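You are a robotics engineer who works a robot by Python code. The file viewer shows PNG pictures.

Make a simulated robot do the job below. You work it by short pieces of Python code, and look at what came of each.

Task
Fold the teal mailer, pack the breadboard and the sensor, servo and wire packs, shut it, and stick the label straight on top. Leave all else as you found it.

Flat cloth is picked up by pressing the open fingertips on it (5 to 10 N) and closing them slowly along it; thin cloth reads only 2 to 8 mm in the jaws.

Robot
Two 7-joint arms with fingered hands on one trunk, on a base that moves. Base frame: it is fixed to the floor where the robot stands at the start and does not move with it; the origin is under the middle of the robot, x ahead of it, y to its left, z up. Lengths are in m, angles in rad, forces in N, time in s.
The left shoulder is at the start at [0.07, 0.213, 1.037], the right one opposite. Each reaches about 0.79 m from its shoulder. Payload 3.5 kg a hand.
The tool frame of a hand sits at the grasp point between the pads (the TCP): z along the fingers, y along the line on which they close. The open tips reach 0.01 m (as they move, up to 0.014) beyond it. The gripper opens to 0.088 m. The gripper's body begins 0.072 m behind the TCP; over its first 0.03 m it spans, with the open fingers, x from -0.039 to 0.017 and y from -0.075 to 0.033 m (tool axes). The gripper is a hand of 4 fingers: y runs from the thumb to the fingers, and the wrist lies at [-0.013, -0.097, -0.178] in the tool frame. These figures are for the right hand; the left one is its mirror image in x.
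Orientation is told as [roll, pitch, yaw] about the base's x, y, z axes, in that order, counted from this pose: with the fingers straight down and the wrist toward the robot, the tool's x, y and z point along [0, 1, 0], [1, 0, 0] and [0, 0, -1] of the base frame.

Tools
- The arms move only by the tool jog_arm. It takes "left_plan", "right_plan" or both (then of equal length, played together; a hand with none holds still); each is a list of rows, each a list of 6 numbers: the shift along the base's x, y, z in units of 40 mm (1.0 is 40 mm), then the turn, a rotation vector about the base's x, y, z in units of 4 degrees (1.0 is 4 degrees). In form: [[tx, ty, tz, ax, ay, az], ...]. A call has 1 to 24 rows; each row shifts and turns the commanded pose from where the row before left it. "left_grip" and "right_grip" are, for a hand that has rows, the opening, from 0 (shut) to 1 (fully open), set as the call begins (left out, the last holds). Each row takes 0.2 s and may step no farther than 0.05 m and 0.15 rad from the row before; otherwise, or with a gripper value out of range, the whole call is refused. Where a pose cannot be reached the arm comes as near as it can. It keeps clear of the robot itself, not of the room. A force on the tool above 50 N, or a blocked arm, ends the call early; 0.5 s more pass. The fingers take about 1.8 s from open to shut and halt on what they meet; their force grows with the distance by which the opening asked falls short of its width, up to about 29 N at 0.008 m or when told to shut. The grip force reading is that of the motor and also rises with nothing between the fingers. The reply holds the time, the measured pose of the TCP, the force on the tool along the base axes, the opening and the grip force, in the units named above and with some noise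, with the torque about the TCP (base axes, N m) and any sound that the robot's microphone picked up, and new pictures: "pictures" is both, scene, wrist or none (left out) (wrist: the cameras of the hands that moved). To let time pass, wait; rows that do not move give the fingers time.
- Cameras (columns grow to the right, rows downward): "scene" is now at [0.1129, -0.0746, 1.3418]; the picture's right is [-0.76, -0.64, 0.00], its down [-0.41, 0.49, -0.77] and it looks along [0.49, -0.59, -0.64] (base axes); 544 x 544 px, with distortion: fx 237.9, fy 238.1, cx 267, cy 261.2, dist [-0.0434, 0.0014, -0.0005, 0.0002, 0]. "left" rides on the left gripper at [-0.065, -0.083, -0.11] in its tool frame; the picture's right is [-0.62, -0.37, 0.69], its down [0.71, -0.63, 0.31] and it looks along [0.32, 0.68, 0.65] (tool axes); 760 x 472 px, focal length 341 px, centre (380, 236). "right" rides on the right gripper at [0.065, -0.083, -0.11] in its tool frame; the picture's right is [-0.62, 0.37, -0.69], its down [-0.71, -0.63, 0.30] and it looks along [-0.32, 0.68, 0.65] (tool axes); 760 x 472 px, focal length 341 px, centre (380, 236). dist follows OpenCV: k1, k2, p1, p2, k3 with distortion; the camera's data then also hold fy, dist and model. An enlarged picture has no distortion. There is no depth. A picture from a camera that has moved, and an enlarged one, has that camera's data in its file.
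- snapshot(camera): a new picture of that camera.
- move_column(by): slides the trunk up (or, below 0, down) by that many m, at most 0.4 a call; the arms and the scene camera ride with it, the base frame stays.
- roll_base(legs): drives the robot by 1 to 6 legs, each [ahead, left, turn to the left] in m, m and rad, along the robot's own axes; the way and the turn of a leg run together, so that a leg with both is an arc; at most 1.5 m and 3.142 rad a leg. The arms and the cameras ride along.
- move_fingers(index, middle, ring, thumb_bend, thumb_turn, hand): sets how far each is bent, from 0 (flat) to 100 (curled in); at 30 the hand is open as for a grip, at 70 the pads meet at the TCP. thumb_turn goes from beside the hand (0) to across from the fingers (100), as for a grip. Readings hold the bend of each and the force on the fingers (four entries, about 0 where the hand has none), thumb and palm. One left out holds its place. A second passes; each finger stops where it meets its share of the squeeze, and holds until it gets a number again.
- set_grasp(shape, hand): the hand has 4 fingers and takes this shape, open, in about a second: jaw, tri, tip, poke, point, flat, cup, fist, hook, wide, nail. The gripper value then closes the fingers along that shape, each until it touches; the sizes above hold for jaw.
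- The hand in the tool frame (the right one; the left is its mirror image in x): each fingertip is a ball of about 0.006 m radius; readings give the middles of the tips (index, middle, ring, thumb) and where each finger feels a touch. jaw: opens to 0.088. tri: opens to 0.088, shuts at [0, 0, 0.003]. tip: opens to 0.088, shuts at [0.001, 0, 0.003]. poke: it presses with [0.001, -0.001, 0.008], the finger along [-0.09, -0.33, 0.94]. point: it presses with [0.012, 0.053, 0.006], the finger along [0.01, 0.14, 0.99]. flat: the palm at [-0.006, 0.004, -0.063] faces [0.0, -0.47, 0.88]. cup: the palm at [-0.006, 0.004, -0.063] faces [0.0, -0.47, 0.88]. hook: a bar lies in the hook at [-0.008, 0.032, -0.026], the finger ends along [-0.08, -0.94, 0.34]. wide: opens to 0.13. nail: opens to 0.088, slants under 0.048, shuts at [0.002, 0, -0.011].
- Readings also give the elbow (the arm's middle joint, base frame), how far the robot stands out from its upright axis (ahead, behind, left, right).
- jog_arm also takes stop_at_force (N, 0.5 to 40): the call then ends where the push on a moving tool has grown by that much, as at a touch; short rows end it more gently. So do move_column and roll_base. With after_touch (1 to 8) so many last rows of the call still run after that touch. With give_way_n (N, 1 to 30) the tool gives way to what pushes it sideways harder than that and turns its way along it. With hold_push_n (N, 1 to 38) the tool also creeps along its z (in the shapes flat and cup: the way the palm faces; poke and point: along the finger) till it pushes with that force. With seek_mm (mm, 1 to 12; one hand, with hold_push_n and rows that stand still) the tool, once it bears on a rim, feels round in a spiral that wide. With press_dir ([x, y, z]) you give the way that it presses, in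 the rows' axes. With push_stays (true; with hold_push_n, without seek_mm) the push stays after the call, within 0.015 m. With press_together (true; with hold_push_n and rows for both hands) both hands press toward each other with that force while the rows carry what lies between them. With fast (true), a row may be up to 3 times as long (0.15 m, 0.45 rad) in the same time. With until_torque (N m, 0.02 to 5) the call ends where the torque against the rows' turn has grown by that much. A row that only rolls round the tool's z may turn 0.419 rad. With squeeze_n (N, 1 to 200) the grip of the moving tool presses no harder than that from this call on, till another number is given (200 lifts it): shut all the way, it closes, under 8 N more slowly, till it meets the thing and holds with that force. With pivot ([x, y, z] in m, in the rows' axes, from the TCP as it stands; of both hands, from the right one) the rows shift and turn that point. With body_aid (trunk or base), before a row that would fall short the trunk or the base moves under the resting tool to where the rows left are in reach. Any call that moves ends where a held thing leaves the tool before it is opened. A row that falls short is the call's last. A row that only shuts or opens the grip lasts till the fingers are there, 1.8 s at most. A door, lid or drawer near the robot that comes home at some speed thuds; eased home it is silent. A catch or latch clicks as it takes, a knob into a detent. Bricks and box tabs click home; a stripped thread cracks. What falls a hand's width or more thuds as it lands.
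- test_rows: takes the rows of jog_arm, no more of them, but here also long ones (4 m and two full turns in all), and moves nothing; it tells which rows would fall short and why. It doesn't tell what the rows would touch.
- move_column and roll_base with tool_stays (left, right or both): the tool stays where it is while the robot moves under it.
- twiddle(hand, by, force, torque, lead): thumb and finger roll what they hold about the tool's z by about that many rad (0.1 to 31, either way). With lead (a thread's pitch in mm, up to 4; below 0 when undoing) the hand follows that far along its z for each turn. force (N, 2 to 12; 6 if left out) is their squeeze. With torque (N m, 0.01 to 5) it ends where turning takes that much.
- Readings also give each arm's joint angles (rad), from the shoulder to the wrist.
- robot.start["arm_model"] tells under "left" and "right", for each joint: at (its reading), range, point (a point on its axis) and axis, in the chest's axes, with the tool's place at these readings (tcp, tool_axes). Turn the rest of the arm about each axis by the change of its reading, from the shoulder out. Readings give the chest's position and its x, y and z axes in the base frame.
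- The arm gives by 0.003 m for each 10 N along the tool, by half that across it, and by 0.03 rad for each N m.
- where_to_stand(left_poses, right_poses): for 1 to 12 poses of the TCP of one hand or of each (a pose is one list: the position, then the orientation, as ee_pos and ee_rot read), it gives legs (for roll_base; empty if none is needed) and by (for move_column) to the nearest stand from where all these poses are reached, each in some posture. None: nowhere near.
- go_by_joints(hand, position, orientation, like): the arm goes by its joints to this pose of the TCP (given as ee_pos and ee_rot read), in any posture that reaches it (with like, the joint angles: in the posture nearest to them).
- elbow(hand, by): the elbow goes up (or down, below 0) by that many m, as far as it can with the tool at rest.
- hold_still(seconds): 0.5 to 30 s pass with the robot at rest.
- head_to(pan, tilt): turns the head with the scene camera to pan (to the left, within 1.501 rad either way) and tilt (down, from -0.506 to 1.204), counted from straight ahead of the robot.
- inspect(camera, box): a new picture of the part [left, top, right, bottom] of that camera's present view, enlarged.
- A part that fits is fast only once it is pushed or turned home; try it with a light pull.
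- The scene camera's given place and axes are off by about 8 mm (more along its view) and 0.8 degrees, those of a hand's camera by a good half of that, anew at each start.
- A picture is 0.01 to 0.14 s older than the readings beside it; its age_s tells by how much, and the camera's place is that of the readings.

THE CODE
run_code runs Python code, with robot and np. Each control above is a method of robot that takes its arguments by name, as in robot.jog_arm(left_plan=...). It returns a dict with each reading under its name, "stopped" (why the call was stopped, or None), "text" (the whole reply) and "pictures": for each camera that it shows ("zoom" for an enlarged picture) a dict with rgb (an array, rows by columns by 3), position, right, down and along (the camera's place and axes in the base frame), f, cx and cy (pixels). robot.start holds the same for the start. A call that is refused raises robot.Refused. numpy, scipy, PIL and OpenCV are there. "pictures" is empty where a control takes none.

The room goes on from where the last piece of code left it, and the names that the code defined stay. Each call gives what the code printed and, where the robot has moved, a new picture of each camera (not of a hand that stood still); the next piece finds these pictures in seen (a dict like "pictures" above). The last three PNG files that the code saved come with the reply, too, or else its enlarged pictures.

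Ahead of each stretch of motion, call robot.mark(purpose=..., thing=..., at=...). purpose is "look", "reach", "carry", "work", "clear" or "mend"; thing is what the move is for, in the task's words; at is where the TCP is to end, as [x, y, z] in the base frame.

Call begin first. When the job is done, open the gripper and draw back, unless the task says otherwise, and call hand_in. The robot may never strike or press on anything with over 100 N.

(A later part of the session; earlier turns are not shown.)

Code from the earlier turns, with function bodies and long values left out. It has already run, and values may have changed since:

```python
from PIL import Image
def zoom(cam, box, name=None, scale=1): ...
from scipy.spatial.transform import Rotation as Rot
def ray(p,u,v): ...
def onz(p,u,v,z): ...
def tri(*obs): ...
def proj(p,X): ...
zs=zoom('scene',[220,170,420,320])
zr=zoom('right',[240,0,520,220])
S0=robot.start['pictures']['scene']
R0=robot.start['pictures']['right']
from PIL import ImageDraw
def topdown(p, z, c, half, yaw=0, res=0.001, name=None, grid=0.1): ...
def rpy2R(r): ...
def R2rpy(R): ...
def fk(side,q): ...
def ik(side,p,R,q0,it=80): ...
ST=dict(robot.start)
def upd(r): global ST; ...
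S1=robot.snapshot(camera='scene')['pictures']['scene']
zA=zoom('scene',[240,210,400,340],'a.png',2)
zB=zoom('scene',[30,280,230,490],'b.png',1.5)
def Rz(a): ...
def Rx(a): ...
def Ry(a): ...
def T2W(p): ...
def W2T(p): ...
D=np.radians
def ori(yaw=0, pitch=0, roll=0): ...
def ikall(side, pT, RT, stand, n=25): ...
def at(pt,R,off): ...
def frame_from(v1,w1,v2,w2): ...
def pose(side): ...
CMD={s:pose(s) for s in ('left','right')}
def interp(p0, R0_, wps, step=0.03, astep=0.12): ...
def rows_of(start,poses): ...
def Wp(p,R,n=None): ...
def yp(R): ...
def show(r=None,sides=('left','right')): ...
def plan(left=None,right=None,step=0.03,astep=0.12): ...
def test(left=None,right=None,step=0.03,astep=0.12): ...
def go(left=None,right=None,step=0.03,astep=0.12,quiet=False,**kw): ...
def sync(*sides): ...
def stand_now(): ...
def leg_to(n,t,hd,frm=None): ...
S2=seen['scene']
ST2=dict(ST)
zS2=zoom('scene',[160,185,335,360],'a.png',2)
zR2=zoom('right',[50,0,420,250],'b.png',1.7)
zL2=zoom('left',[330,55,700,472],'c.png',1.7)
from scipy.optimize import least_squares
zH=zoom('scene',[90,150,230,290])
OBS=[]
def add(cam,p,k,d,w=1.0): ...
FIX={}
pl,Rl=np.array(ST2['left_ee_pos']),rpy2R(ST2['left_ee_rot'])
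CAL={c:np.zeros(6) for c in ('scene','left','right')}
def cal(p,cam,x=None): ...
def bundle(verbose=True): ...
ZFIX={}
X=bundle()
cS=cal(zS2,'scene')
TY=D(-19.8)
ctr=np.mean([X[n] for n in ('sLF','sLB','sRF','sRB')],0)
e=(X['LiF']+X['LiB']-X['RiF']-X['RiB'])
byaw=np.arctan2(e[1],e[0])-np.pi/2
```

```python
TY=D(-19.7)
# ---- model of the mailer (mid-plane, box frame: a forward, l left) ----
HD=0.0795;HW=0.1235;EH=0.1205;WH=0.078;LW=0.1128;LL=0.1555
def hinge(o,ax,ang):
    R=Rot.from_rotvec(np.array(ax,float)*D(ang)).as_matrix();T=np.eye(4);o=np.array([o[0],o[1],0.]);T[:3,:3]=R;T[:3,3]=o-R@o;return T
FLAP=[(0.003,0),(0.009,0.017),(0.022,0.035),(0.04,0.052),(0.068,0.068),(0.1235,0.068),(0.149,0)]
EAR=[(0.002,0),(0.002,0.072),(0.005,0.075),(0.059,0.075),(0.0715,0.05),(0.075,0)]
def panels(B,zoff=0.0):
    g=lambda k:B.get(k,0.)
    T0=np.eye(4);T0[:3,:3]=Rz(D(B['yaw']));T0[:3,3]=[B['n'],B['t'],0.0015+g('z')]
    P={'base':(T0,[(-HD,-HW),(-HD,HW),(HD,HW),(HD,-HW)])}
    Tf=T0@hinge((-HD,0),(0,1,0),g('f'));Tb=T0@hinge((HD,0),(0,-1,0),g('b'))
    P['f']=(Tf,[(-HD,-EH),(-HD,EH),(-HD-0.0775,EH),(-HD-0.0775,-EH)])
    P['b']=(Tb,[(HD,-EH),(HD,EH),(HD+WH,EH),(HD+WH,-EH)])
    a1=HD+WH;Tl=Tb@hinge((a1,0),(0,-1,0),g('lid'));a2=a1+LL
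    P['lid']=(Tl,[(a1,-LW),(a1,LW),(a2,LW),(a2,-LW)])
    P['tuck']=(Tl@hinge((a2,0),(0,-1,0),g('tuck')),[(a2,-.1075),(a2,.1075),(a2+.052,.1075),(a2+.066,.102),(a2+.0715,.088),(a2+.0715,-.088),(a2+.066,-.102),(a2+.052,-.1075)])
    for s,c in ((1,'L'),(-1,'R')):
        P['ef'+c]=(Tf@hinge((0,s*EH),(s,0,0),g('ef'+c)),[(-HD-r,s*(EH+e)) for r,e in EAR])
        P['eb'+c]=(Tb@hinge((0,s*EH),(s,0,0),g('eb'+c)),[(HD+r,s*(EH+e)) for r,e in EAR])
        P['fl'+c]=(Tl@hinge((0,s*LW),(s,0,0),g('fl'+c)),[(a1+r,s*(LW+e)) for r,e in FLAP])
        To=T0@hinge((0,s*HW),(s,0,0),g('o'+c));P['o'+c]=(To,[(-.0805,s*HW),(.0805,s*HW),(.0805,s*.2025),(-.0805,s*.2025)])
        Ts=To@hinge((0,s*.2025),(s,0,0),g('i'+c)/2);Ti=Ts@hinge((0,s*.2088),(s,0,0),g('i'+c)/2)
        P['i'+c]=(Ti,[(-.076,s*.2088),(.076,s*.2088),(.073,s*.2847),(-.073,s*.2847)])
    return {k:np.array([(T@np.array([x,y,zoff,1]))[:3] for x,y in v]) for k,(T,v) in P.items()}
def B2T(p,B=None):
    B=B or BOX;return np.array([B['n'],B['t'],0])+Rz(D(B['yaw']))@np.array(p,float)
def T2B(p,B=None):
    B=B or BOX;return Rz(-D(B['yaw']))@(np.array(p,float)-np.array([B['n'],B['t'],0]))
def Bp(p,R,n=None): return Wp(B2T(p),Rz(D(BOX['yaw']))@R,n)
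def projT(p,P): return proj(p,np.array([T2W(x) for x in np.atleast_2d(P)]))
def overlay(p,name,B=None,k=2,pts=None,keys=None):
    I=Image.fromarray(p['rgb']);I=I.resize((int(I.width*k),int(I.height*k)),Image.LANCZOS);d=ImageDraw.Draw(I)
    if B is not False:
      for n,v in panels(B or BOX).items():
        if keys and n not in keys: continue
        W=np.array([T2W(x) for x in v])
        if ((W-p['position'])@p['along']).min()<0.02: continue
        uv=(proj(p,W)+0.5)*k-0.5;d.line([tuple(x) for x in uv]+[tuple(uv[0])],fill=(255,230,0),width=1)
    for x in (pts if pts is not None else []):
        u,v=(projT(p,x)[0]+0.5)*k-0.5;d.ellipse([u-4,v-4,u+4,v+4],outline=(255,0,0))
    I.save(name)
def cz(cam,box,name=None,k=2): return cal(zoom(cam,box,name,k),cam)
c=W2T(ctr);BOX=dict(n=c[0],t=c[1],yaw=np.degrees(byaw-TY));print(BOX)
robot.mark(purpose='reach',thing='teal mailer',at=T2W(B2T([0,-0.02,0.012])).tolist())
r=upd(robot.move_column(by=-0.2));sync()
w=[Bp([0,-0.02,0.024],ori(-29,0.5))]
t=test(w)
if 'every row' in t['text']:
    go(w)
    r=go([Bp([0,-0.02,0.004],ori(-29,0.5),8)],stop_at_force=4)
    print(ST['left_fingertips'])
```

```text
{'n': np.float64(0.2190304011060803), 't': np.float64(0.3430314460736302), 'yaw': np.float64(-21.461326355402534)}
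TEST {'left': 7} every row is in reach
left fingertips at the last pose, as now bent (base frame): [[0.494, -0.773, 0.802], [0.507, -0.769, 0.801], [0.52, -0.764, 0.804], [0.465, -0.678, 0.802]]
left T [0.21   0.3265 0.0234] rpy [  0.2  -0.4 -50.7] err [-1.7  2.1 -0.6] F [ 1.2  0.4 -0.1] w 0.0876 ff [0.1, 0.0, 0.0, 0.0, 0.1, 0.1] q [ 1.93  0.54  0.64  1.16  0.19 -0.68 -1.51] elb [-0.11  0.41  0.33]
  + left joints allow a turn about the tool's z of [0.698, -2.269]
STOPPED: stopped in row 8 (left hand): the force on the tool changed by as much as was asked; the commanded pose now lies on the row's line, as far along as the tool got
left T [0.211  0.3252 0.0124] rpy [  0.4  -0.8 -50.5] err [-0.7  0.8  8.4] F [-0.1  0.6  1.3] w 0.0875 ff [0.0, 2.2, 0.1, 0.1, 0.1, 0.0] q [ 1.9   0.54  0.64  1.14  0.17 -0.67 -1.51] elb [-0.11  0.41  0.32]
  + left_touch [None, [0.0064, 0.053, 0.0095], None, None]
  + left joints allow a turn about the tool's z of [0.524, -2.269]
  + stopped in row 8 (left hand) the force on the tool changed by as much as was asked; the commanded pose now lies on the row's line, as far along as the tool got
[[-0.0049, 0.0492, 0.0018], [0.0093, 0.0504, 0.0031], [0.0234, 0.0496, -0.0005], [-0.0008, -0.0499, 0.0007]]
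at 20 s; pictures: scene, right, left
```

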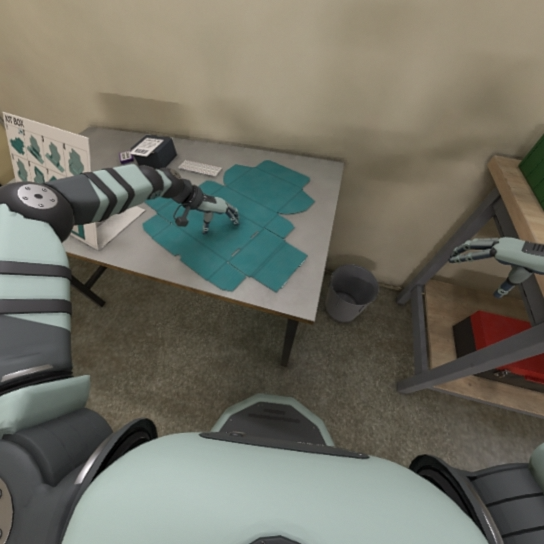

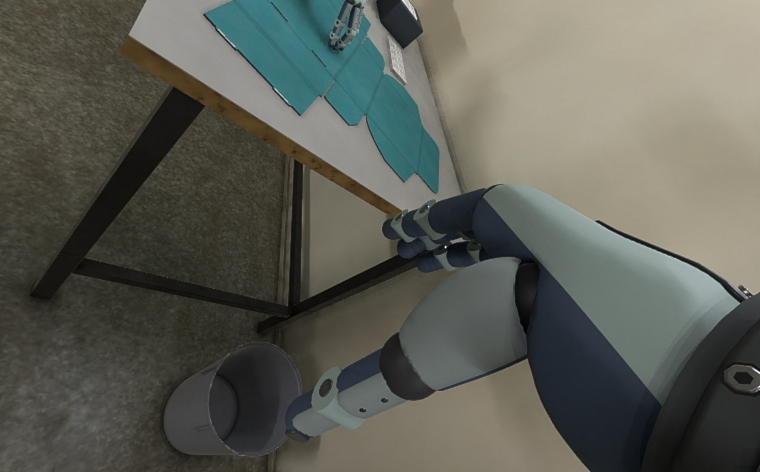

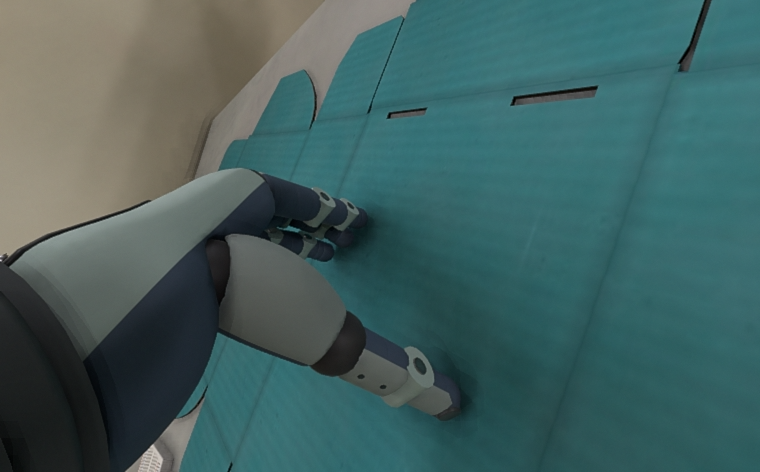

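```python
def hand_on(B,p,R): return Wp(B2T(p,B),Rz(D(B['yaw']))@R)
robot.mark(purpose='carry',thing='teal mailer',at=T2W([0.06,0.072,0.01]).tolist())
B1=dict(n=0.19,t=0.25,yaw=-17)
pB=T2B(W2T(CMD['left'][0]));print(pB)
Rh=ori(-29,1.3);pB[2]=0.0105
w=[hand_on(BOX,pB,Rh)+(3,),hand_on(B1,pB,Rh)+(7,)]
r=go(w,hold_push_n=8)
BOX.update(B1)
overlay(cz('scene',[150,150,380,380]),'a.png')
```

```text
[-0.0009 -0.0196  0.0124]
left T [0.1845 0.2322 0.0101] rpy [  0.4  -1.7 -46. ] err [ 1.1  0.6 -0.4] F [1.3 3.8 7.5] w 0.0825 ff [0.0, 7.8, 0.0, 0.1, 1.8, 0.0] q [ 1.99  0.52  0.7   1.5   0.22 -0.32 -1.33] elb [-0.11  0.4   0.35]
  + left_touch [None, [0.0096, 0.0522, 0.0099], None, [-0.0009, -0.0505, 0.0067]]
  + left joints allow a turn about the tool's z of [1.396, -2.443]
at 23 s; pictures: scene, left, a.png
```

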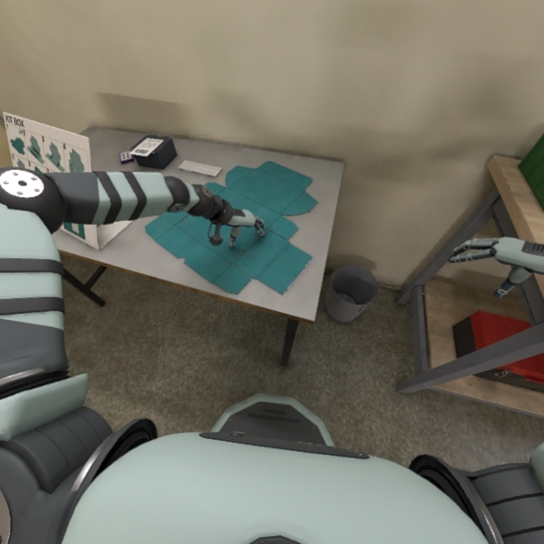

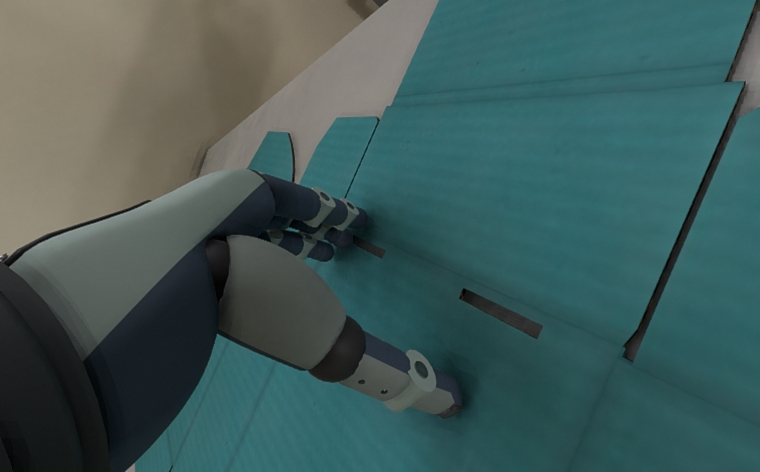

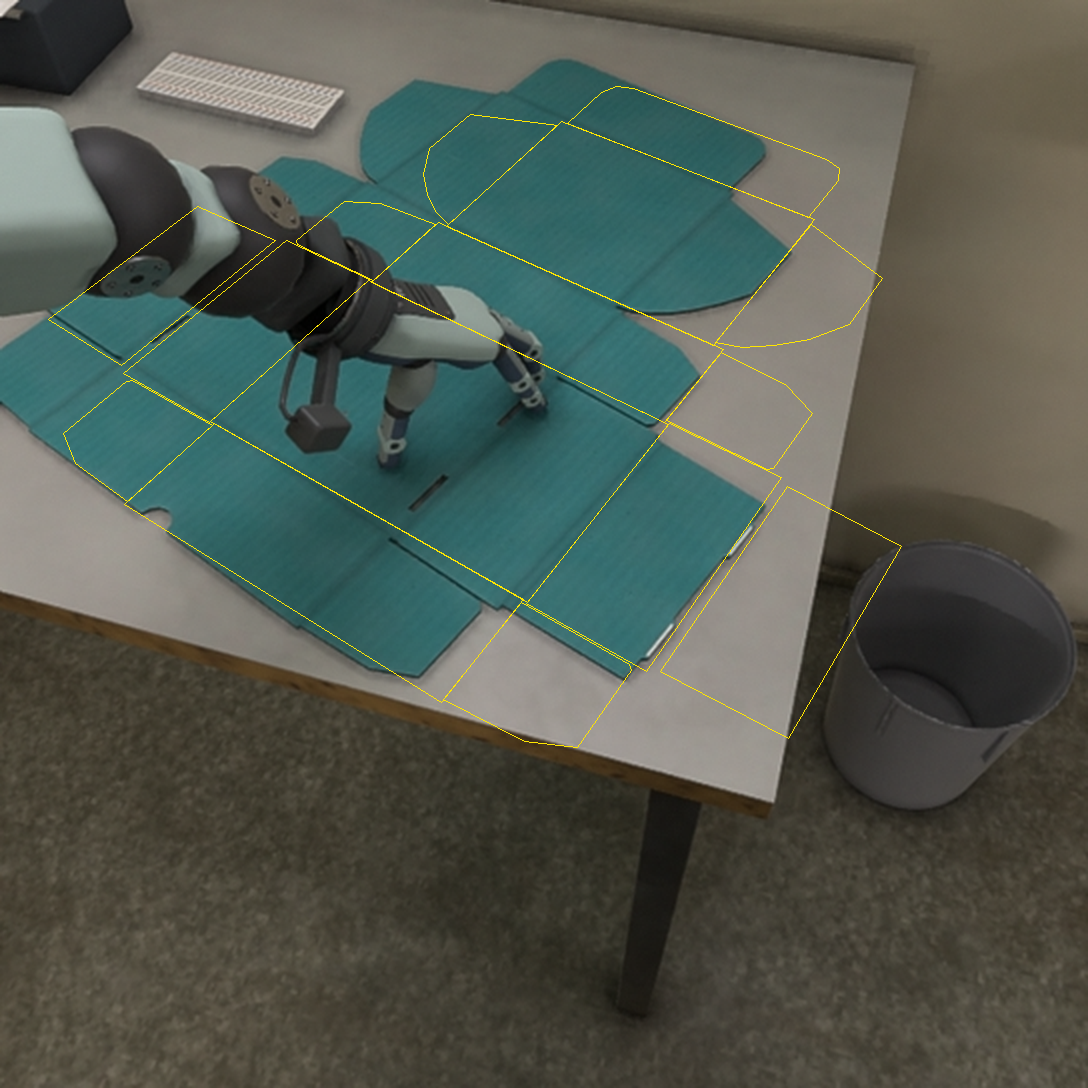

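```python
def fitB(obs,free,B=None,zoff=0.0015,verbose=True):
    B=dict(B or BOX);sc=np.array([0.001 if f in('n','t','z') else 1 for f in free])
    def res(x):
        b=dict(B);b.update(dict(zip(free,x*sc)));P=panels(b,zoff)
        return np.concatenate([projT(p,P[nm][i])[0]-np.array(uv)/k for p,k,nm,i,uv in obs])
    s=least_squares(res,np.array([B.get(f,0.) for f in free])/sc)
    B.update({f:float(v) for f,v in zip(free,s.x*sc)})
    if verbose: print('fit',{f:round(B[f],4) for f in free},'res',np.round(s.fun,1))
    return B
p=cz('scene',[150,150,380,380])
BOX=fitB([(p,2,'iR',3,(627,678)),(p,2,'iR',2,(764,506)),(p,2,'flR',5,(790,254)),(p,2,'flL',5,(414,80)),(p,2,'efR',3,(418,676))],['n','t','yaw'])
robot.mark(purpose='mend',thing='teal mailer',at=T2W(B2T([0,-0.02,0.0])).tolist())
p0,R0_=CMD['left']
go([(p0+[0,0,0.012],R0_)],quiet=True)
r=upd(robot.set_grasp(shape='wide',hand='left'));print(ST['left_fingertips'],ST['left_bend'])
```

```text
fit {'n': 0.2139, 't': 0.3304, 'yaw': -20.6475} res [-1.3  0.4  0.3 -0.1 -0.2 -0.9  0.3  0.4  1.   0.1]
[[-0.0049, 0.0695, -0.0113], [0.0091, 0.0696, -0.0102], [0.0229, 0.0677, -0.0109], [0.0001, -0.0702, -0.0117]] [13.0, 16.0, 15.0, 0.0, 100.0]
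at 24 s; pictures: scene, left, 052_zoom.png
```

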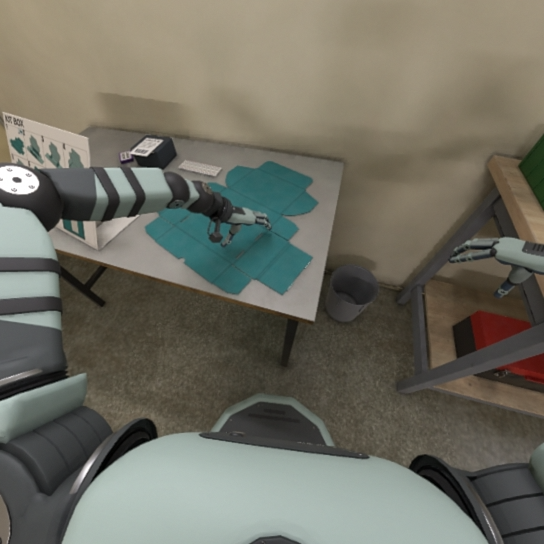

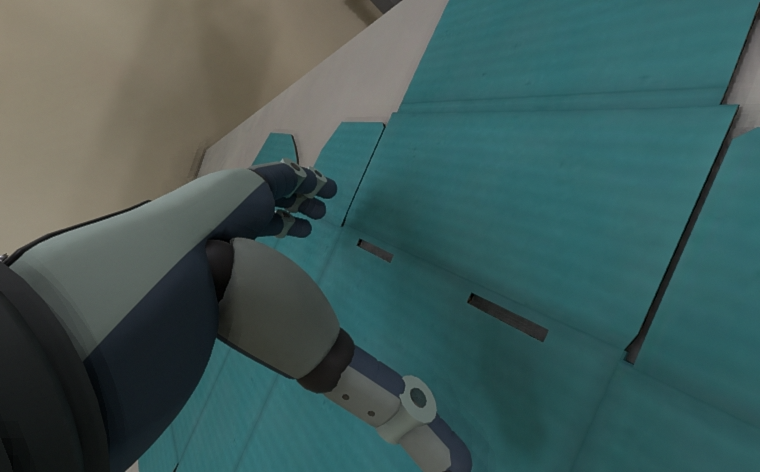

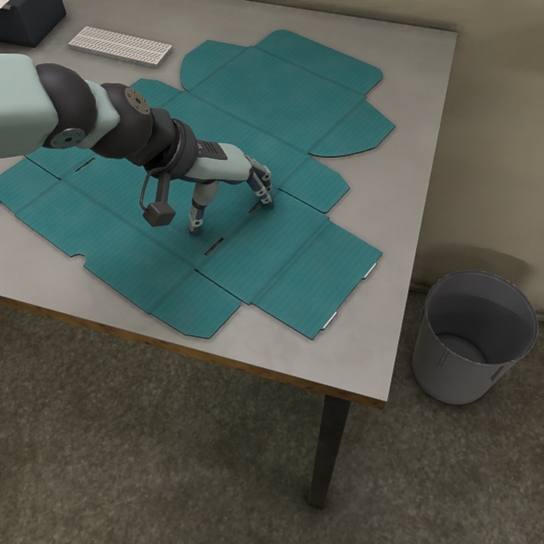

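```python
Rh=ori(-35,0.6);pB=np.array([0.01,-0.025,-0.0015])
w=[hand_on(BOX,pB+[0,0,0.012],Rh)+(3,),hand_on(BOX,pB+[0,0,0.001],Rh)+(2,)]
go(w)
robot.mark(purpose='carry',thing='teal mailer',at=T2W([0.07,0.067,0.0]).tolist())
B1=dict(n=0.195,t=0.27,yaw=-18)
r=go([hand_on(BOX,pB,Rh)+(4,),hand_on(B1,pB,Rh)+(5,)],hold_push_n=7)
print(ST['left_fingertips'])
p=cz('scene',[150,150,380,380]);overlay(p,'a.png',B1)
```

```text
left T [ 0.2119  0.3033 -0.0029] rpy [ -0.5  -0.2 -55.7] err [-2.5 -0.2 -2.4] F [-0.6  0.3  0.3] w 0.13 ff [0.0, 1.3, 0.0, 0.0, 0.0, 0.1] q [ 1.86  0.47  0.62  1.08  0.11 -0.73 -1.51] elb [-0.1   0.4   0.32]
  + left_touch [None, [0.0101, 0.074, -0.006], None, None]
  + left joints allow a turn about the tool's z of [0.524, -2.269]
left T [ 0.1977  0.2439 -0.0037] rpy [ -0.3  -0.9 -52.8] err [ 0.9  0.8 -2.2] F [0.9 3.7 8.2] w 0.13 ff [0.1, 5.9, 0.1, 0.0, 1.4, 0.0] q [ 1.92  0.46  0.65  1.33  0.13 -0.5  -1.42] elb [-0.1   0.39  0.33]
  + left_touch [None, [0.0086, 0.0755, -0.0059], None, [-0.0004, -0.0708, -0.0078]]
  + left joints allow a turn about the tool's z of [0.873, -2.443]
[[-0.0049, 0.0695, -0.0113], [0.0089, 0.071, -0.0101], [0.0238, 0.0707, -0.0158], [0.0001, -0.0708, -0.0136]]
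at 28 s; pictures: scene, left, a.png
```

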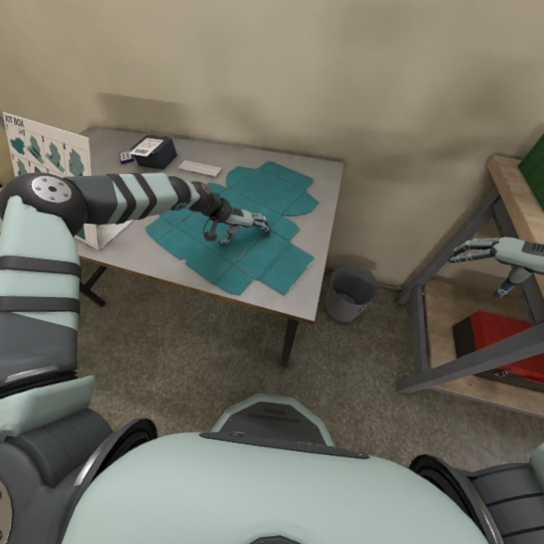

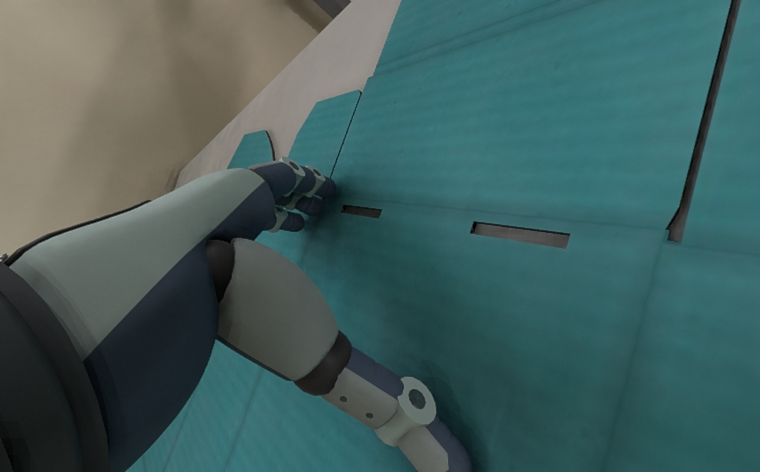

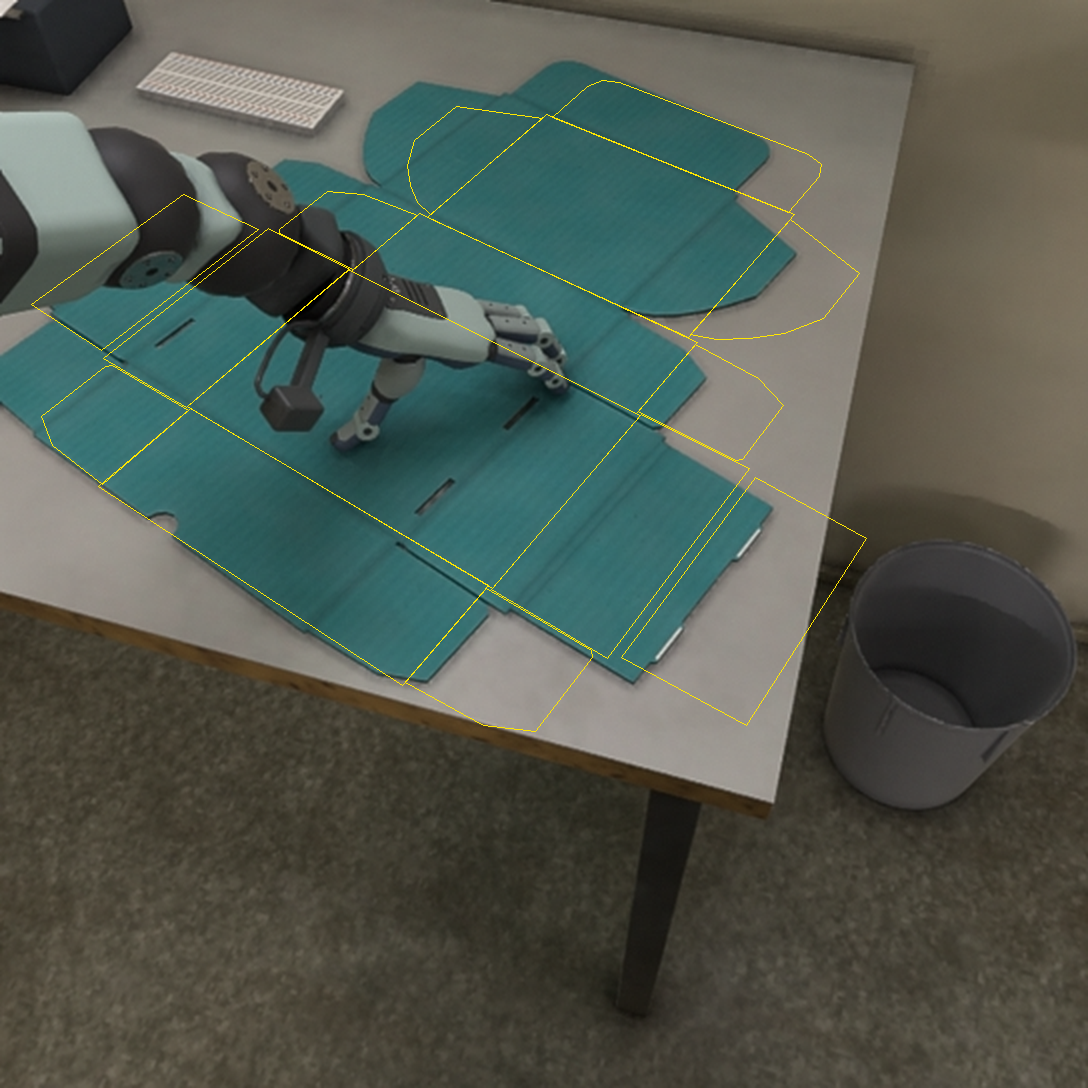

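```python
zoom('scene',[215,195,285,265],'a.png',1.6)
zoom('left',[260,140,380,250],'b.png',1.3)
print(ST['left_bend'])
```

```text
[13.0, 15.0, 12.0, 0.0, 100.0]
at 28 s; pictures: a.png, b.png
```

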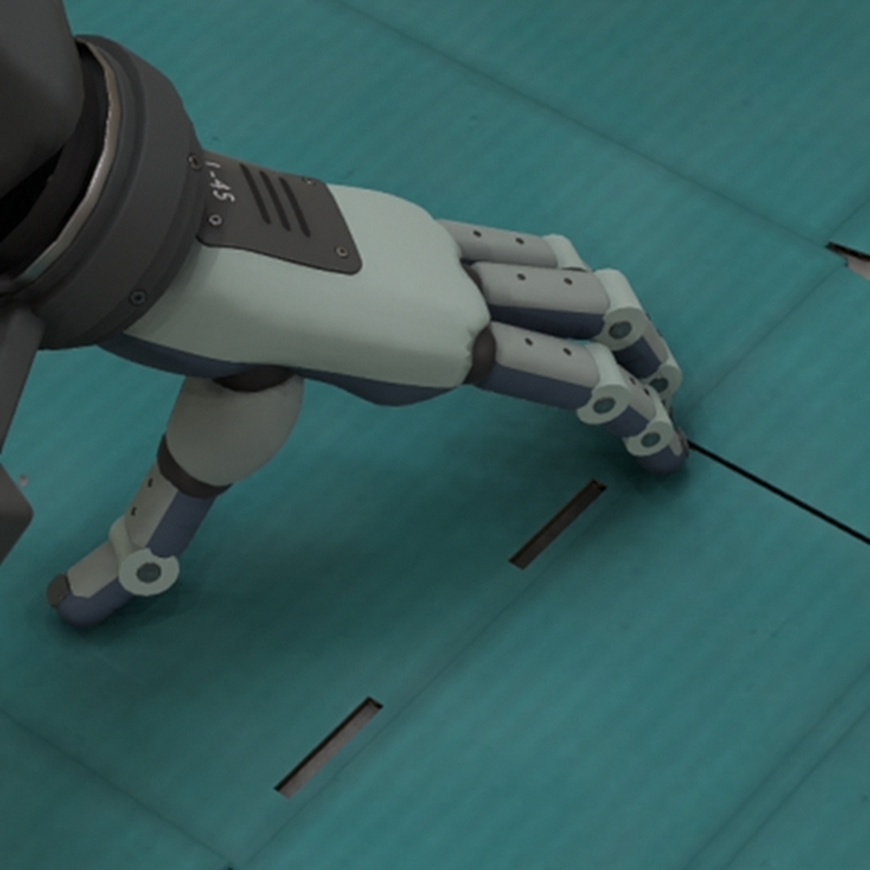

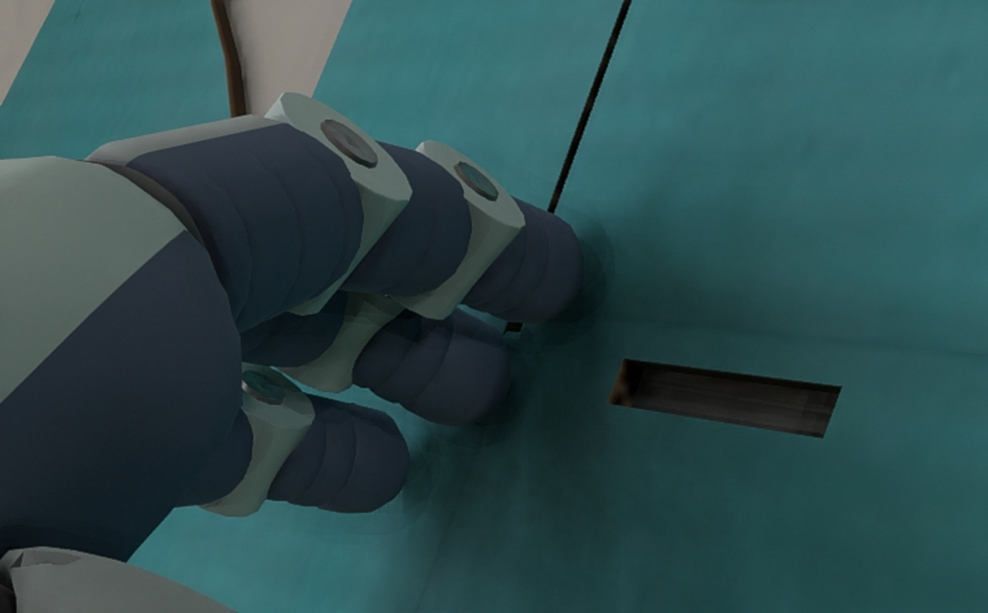

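```python
BOX=fitB([(p,2,'iR',3,(634,682)),(p,2,'iR',2,(772,508)),(p,2,'flR',5,(795,255)),(p,2,'flL',5,(418,82)),(p,2,'efR',3,(427,680))],['n','t','yaw'])
robot.mark(purpose='mend',thing='teal mailer',at=T2W(B2T([0.01,-0.025,0.0])).tolist())
Rh=ori(-35,1.0);pB=np.array([0.012,-0.022,-0.003])
p0,R0_=CMD['left']
go([(p0+[0,0,0.012],R0_,1),hand_on(BOX,pB+[0,0,0.011],Rh)+(3,)],quiet=True)
r=upd(robot.move_fingers(hand='left',middle=0,ring=0));print(ST['left_fingertips'],ST['left_bend'])
robot.mark(purpose='carry',thing='teal mailer',at=T2W([0.07,0.067,0.0]).tolist())
go([hand_on(BOX,pB+[0,0,0.002],Rh)+(2,)])
B1=dict(n=0.195,t=0.28,yaw=-18)
r=go([hand_on(BOX,pB,Rh)+(4,),hand_on(B1,pB,Rh)+(4,)],hold_push_n=6)
print(ST['left_fingertips'])
p=cz('scene',[150,150,380,380]);overlay(p,'a.png',B1)
```

```text
fit {'n': 0.2127, 't': 0.3258, 'yaw': -20.5235} res [-0.6  0.1  0.   0.1  0.1 -0.6  0.1  0.2  0.5  0.1]
[[-0.0049, 0.0695, -0.0113], [0.0089, 0.0796, -0.0103], [0.0281, 0.081, -0.0203], [0.0001, -0.0708, -0.0136]] [13.0, 8.0, 1.0, 0.0, 100.0]
left T [ 0.213   0.3    -0.0027] rpy [ -0.3   0.1 -55.5] err [-3.2 -1.  -1.7] F [0.2 0.6 1.2] w 0.1267 ff [0.9, 0.0, 0.0, 0.0, 0.5, 0.0] q [ 1.86  0.46  0.6   1.09  0.08 -0.72 -1.48] elb [-0.1   0.39  0.32]
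  + left_touch [[-0.0047, 0.0711, -0.0086], None, None, [-0.0001, -0.0715, -0.0067]]
  + left joints allow a turn about the tool's z of [0.524, -2.269]
left T [ 0.1983  0.2551 -0.0051] rpy [  0.1   0.2 -53.1] err [-1.3 -0.3 -2.1] F [-0.8  1.5  5.8] w 0.1276 ff [2.2, 0.0, 0.1, 0.1, 3.2, 0.0] q [ 1.93  0.45  0.61  1.3   0.12 -0.52 -1.42] elb [-0.1   0.39  0.33]
  + left_touch [[-0.0044, 0.0709, -0.0096], None, None, [0.0013, -0.0709, -0.0092]]
  + left joints allow a turn about the tool's z of [0.873, -2.443]
[[-0.0048, 0.0705, -0.0132], [0.0089, 0.0895, -0.0163], [0.0284, 0.0822, -0.0194], [0.001, -0.0716, -0.0139]]
at 34 s; pictures: scene, left, a.png
```

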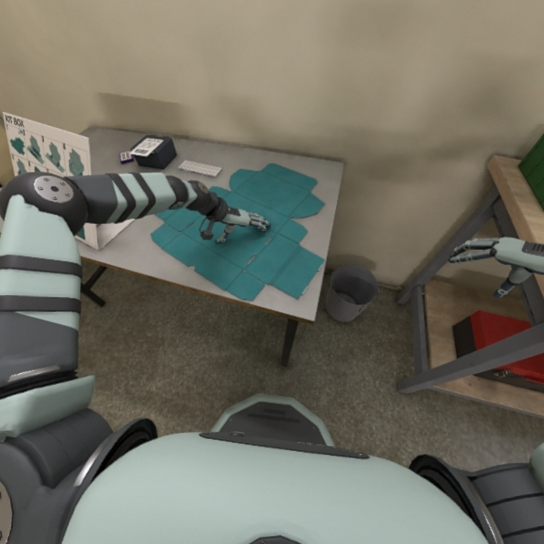

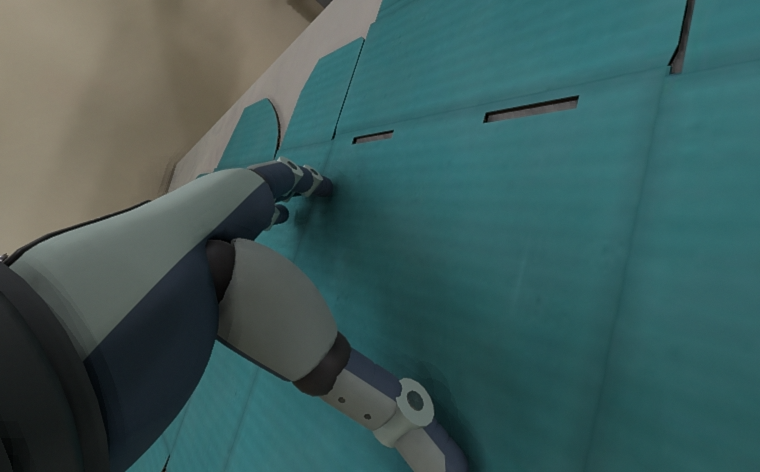

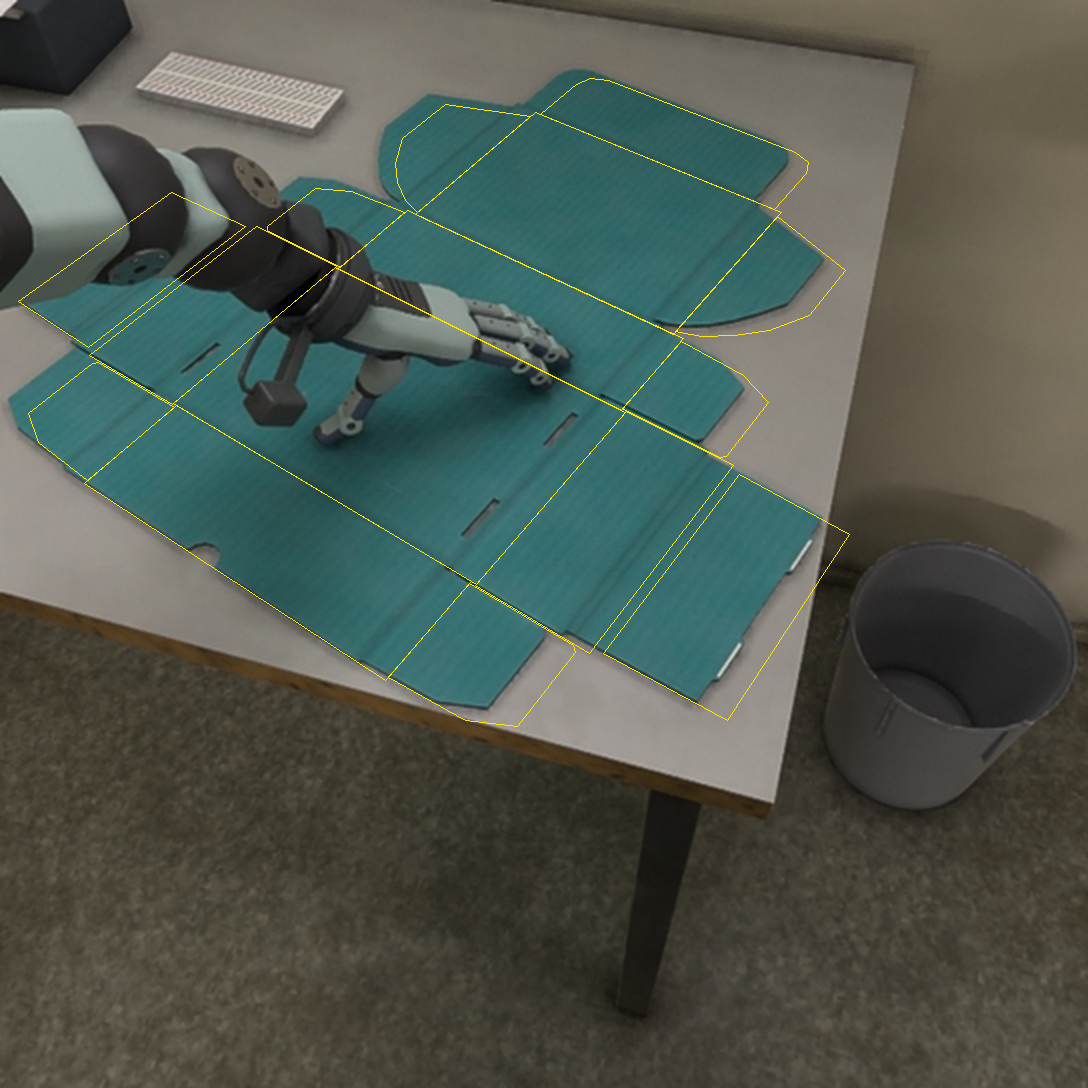

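```python
BOX=fitB([(p,2,'iR',3,(701,703)),(p,2,'iR',2,(819,521)),(p,2,'flR',5,(823,259)),(p,2,'flL',5,(430,95)),(p,2,'efR',3,(488,707))],['n','t','yaw'])
def rel(side):
    p,R=CMD[side];return T2B(W2T(p)),Rz(-D(BOX['yaw'])-TY)@R
pB,Rh=rel('left');print(pB,yp(Rh))
B1=dict(n=0.135,t=0.19,yaw=-9)
r=go([hand_on(BOX,pB,Rh)+(2,),hand_on(B1,pB,Rh)+(12,)],hold_push_n=10)
print(ST['left_fingertips'])
p=cz('scene',[150,150,400,400]);overlay(p,'a.png',B1)
```

```text
fit {'n': 0.2006, 't': 0.2967, 'yaw': -18.1508} res [-1.9 -0.3  1.6 -0.8  0.2  0.4 -0.4  0.2  0.6  0.5]
[ 0.0107 -0.0403 -0.0051] [  0.1   0.2 -35. ]
left T [ 0.1404  0.148  -0.0046] rpy [ -0.2   0.  -44.2] err [ 1.1 -0.5  0.5] F [1.5 2.9 9.4] w 0.1283 ff [2.7, 0.0, 0.1, 0.0, 6.9, 0.0] q [ 2.02  0.39  0.7   1.74  0.22 -0.05 -1.12] elb [-0.09  0.37  0.36]
  + left_touch [[-0.004, 0.0724, -0.0094], None, None, [0.0018, -0.0715, -0.0094]]
  + left joints allow a turn about the tool's z of [3.491, -2.094]
[[-0.0039, 0.0721, -0.0143], [0.0089, 0.0895, -0.0163], [0.0284, 0.0822, -0.0194], [0.002, -0.0712, -0.0144]]
at 37 s; pictures: scene, left, a.png
```

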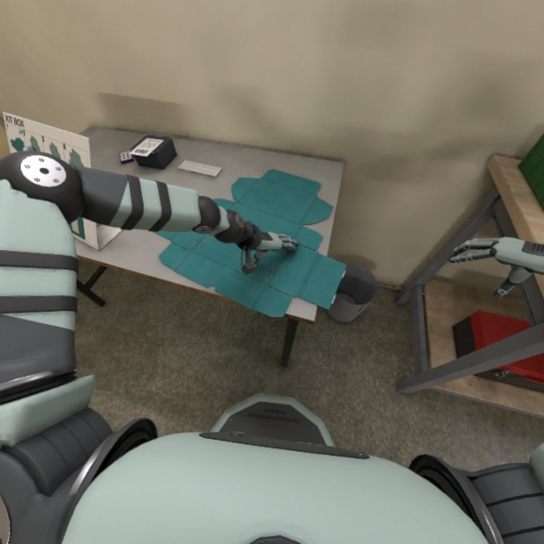

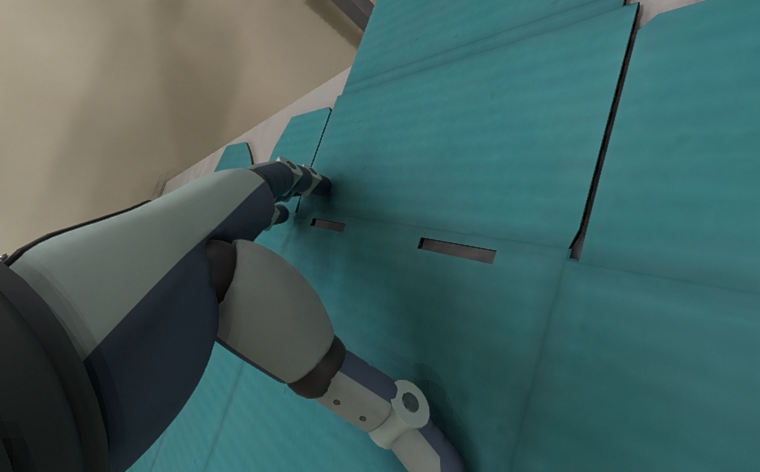

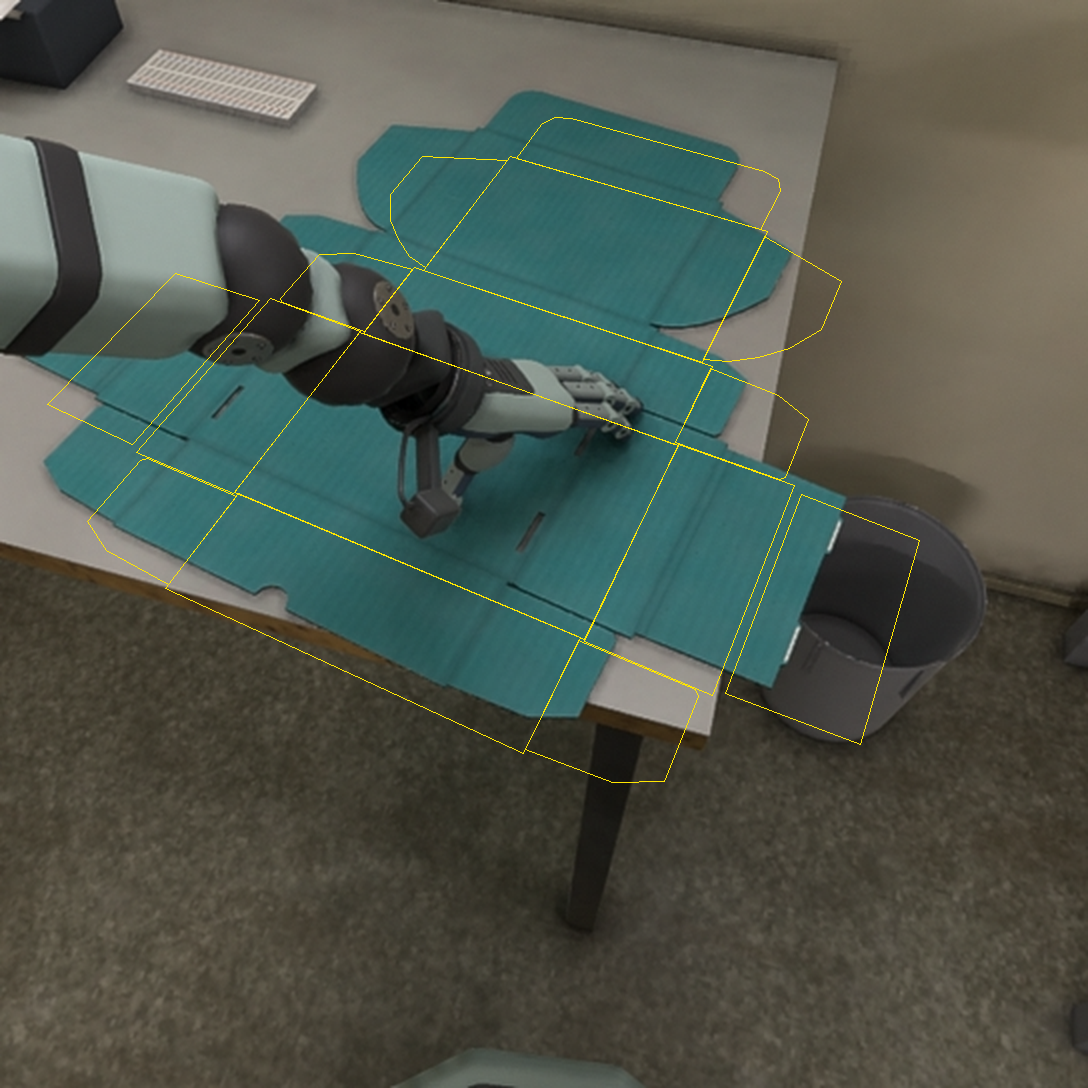

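```python
BOX=fitB([(p,2,'iR',3,(769,686)),(p,2,'iR',2,(846,497)),(p,2,'flR',5,(792,252)),(p,2,'flL',5,(391,125)),(p,2,'efR',3,(578,716)),(p,2,'efL',3,(45,462))],['n','t','yaw'])
print('table corner check',W2T(onz(p,712/2,735/2,0.7795)),W2T(onz(p,837/2,60/2,0.7795)))
S3=cal(seen['scene'],'scene');cS2=cal(S2,'scene')
bf=tri((cS2,455,203),(S3,491,157),(cal(S0,'scene'),364,160),(cal(S1,'scene'),359,191));print(W2T(bf[0]),bf[1])
print('bench near corner',W2T(onz(cS2,489,371,bf[0][2])),'leg',W2T(onz(cS2,385,395,0)),W2T(onz(S3,400,390,0)))
print(B2T([0,-0.268,0]),B2T([-0.073,-0.2847,0]),B2T([0.073,-0.2847,0]))
show()
def standT():
    c=W2T(ST['chest position']);return (c[0],c[1],stand_now()[2],c[2])
print(standT())
for yaw in (50,65,80):
    for nm,pt,yy in (('a',B2T([0,-0.268,0.0015]),yaw),('b',[0.04,-0.16,0.0015],yaw+4)):
        R=Rz(D(yy))@frame_from([0,0,1],[1,0,0],[0,1,0],[0,0,-1])
        o=ikall('right',pt,R,standT(),14);print(yaw,nm,len(o),[ (round(float(m),2),np.round(q,1).tolist(),np.round(e,2).tolist()) for m,q,e in o[:3]])
```

```text
fit {'n': 0.1621, 't': 0.2382, 'yaw': -10.7012} res [ 0.7  0.2 -0.7  0.4 -0.7  0.   0.4  0.4  0.2 -0.2 -0.2 -0.6]
table corner check [ 0.001  -0.0015  0.    ] [0.6854 0.0013 0.    ]
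[ 0.6906 -0.4698  0.1083] [0.003919312717730739, 0.00300528029244236, 0.008777364639634947, 0.005685286726747966]
bench near corner [ 0.0287 -0.4525  0.1083] leg [ 0.102  -0.54   -0.7795] [ 0.1009 -0.5363 -0.7795]
[ 0.1124 -0.0251  0.    ] [ 0.0375 -0.028   0.    ] [ 0.181  -0.0551  0.    ]
left T [ 0.1404  0.148  -0.0046] rpy [ -0.2   0.  -44.2] err [0. 0. 0.] F [1.5 2.9 9.4] w 0.1283 ff [2.7, 0.0, 0.1, 0.0, 6.9, 0.0] q [ 2.02  0.39  0.7   1.74  0.22 -0.05 -1.12] elb [-0.09  0.37  0.36]
right T [ 0.1095 -0.2701  0.1518] rpy [ -0.2 -10.3  59.9] err [ 0.  -0.6 -1.3] F [ 0.8 -0.   0.1] w 0.0877 ff [0.0, 0.1, 0.0, 0.0, 0.0, 0.0] q [ 2.64  0.34 -0.93  1.88 -1.26 -0.49 -1.07] elb [-0.09 -0.28  0.49]
(np.float64(-0.36587127280238935), np.float64(0.008060871541228623), np.float64(10.188900600828333), np.float64(0.26179999999999987))
50 a 7 [(0.27, [2.0, 0.2, -0.2, 2.2, -1.0, 0.6, 1.8], [0.02, -0.2, 0.36]), (0.26, [2.0, 0.3, -0.1, 2.3, -0.9, 0.6, 1.7], [0.01, -0.24, 0.36]), (0.26, [2.0, 0.4, 0.0, 2.3, -0.8, 0.6, 1.7], [0.01, -0.26, 0.36])]
50 b 7 [(0.15, [2.0, 0.6, -0.6, 2.4, -1.3, 0.1, 1.2], [-0.01, -0.33, 0.34]), (0.14, [2.3, 0.9, -0.5, 2.4, -0.8, 0.1, 1.2], [-0.09, -0.41, 0.35]), (0.13, [1.0, 1.7, 1.4, 2.4, 0.1, 0.1, 1.1], [-0.23, -0.48, 0.27])]
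65 a 5 [(0.39, [2.1, 0.4, -0.1, 2.1, -0.9, 0.3, 1.6], [0.01, -0.25, 0.36]), (0.37, [1.4, 1.2, 1.3, 2.1, 0.2, 0.2, 1.3], [-0.08, -0.42, 0.23]), (0.37, [1.4, 1.2, 1.2, 2.1, 0.2, 0.2, 1.3], [-0.08, -0.42, 0.23])]
65 b 7 [(0.31, [2.1, 0.6, -0.6, 2.2, -1.1, -0.1, 1.2], [-0.03, -0.34, 0.36]), (0.3, [2.3, 0.8, -0.5, 2.2, -0.8, -0.2, 1.2], [-0.06, -0.38, 0.37]), (0.29, [2.3, 1.9, 0.5, 2.2, 0.7, -0.2, 0.9], [-0.26, -0.47, 0.18])]
80 a 5 [(0.55, [2.0, 0.4, -0.2, 1.9, -0.9, -0.1, 1.6], [0.01, -0.25, 0.36]), (0.53, [2.0, 0.7, 0.2, 2.0, -0.4, -0.2, 1.4], [-0.02, -0.34, 0.34]), (0.3, [2.0, 0.2, -0.3, 1.9, -1.2, 0.0, 1.7], [0.02, -0.2, 0.35])]
80 b 6 [(0.47, [2.2, 0.7, -0.5, 2.0, -0.9, -0.4, 1.2], [-0.04, -0.36, 0.37]), (0.46, [2.3, 1.6, 0.4, 2.1, 0.6, -0.5, 0.8], [-0.2, -0.48, 0.24]), (0.45, [1.3, 1.6, 1.3, 2.1, 0.5, -0.5, 0.8], [-0.19, -0.47, 0.25])]
at 37 s; pictures: none, as the robot has not moved
```

```python
def chestW():
    return np.array(ST['chest position']),np.array(ST['chest axes']).T
def jpath(side,target,qhint=None,n=12):
    pc,Rc=chestW();q0=np.array(ST[side+'_joint angles'])
    q1,e=ik(side,Rc.T@(target[0]-pc),Rc.T@target[1],q0 if qhint is None else qhint,200)
    print('jpath',np.round(q1,2),round(e,4))
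    t0,R0_=fk(side,q0)[:2];d0=CMD[side][0]-(Rc@t0+pc);out=[]
    for i in range(1,n):
        t,R=fk(side,q0+(q1-q0)*i/n)[:2];out.append((Rc@t+pc+d0*(1-i/n),Rc@R))
    return out+[tuple(target[:2])]
Rp=Rz(D(70))@frame_from([0,0,1],[1,0,0],[0,1,0],[0,0,-1])
gp=B2T([0.02,-0.269,0.0015]);pre=gp-0.06*Rp[:,2]
wr=jpath('right',Wp(pre,Rp),[2.0,0.5,-0.2,2.1,-0.9,0.1,1.5],20)
print(np.array([W2T(w[0]) for w in wr])[::3])
p0,R0_=CMD['left']
wl=[(p0+[0,0,0.035],R0_,3),Wp([0.08,0.14,0.055],ori(-45,22),17)]
t=test(wl,wr,0.04,0.145)
```

```text
jpath [ 2.09  0.52 -0.26  2.04 -0.91 -0.02  1.52] 0.0
[[ 0.109  -0.2577  0.1434]
 [ 0.1075 -0.2223  0.1174]
 [ 0.107  -0.1879  0.0954]
 [ 0.1082 -0.1566  0.0755]
 [ 0.1106 -0.1298  0.0556]
 [ 0.1127 -0.1079  0.0341]
 [ 0.1124 -0.0909  0.0101]]
TEST {'left': 40, 'right': 40} every row is in reach
left fingertips at the last pose, as now bent (base frame): [[0.316, -0.912, 0.867], [0.334, -0.92, 0.876], [0.348, -0.905, 0.876], [0.265, -0.79, 0.813]]
right fingertips at the last pose, as now bent (base frame): [[0.253, -1.081, 0.732], [0.243, -1.072, 0.731], [0.231, -1.065, 0.731], [0.249, -1.079, 0.831]]
at 37 s; pictures: scene
```

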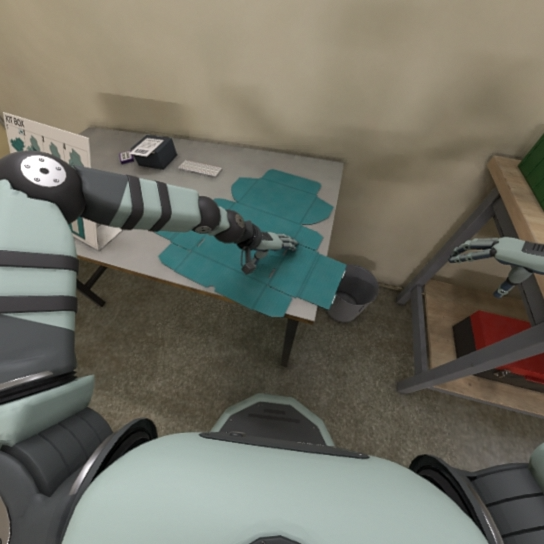

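```python
wr=jpath('right',Wp(pre,Rp),[2.0,0.5,-0.2,2.1,-0.9,0.1,1.5],24)
wl=[(p0+[0,0,0.035],R0_,3),Wp([0.08,0.14,0.055],ori(-45,22),21)]
robot.mark(purpose='reach',thing='teal mailer, right side flap',at=T2W(gp).tolist())
r=go(wl,wr,0.04,0.149,left_grip=0.0,right_grip=0.45)
print(ST['right_fingertips'],ST['left_fingertips'])
overlay(cz('scene',[150,150,450,450]),'a.png',pts=[gp])
```

```text
jpath [ 2.09  0.52 -0.26  2.04 -0.91 -0.02  1.52] 0.0
left T [0.0782 0.1403 0.0496] rpy [ -0.2 -21.7 -45. ] err [-1.8  0.3 -5.4] F [-0.5  0.7  0.5] w 0.0 ff [0.0, 0.0, 0.0, 0.1, 0.0, 0.0] q [ 2.09  0.76  0.65  2.19 -0.08  0.24 -1.4 ] elb [-0.17  0.45  0.35]
right T [ 0.1108 -0.0864  0.0003] rpy [-179.2   89.8   70.3] err [-0.6 -0.2 -1.2] F [ 0.2 -0.3 -0.3] w 0.0389 ff [0.0, 0.1, 0.1, 0.0, 0.0, 0.0] q [ 2.13  0.63 -0.18  2.08 -0.76 -0.04  1.47] elb [-0.02 -0.33  0.36]
  + left joints allow a turn about the tool's z of [2.618, -0.698]
  + right joints allow a turn about the tool's z of [1.396, -4.189]
[[0.0054, 0.0257, 0.0036], [-0.0097, 0.0253, 0.0025], [-0.0234, 0.0256, 0.0], [-0.0006, -0.0257, 0.0028]] [[-0.0051, -0.0015, 0.0018], [0.0111, 0.0006, 0.0019], [0.0233, 0.0024, 0.0004], [0.0019, 0.0029, -0.001]]
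at 43 s; pictures: scene, right, left, a.png
```

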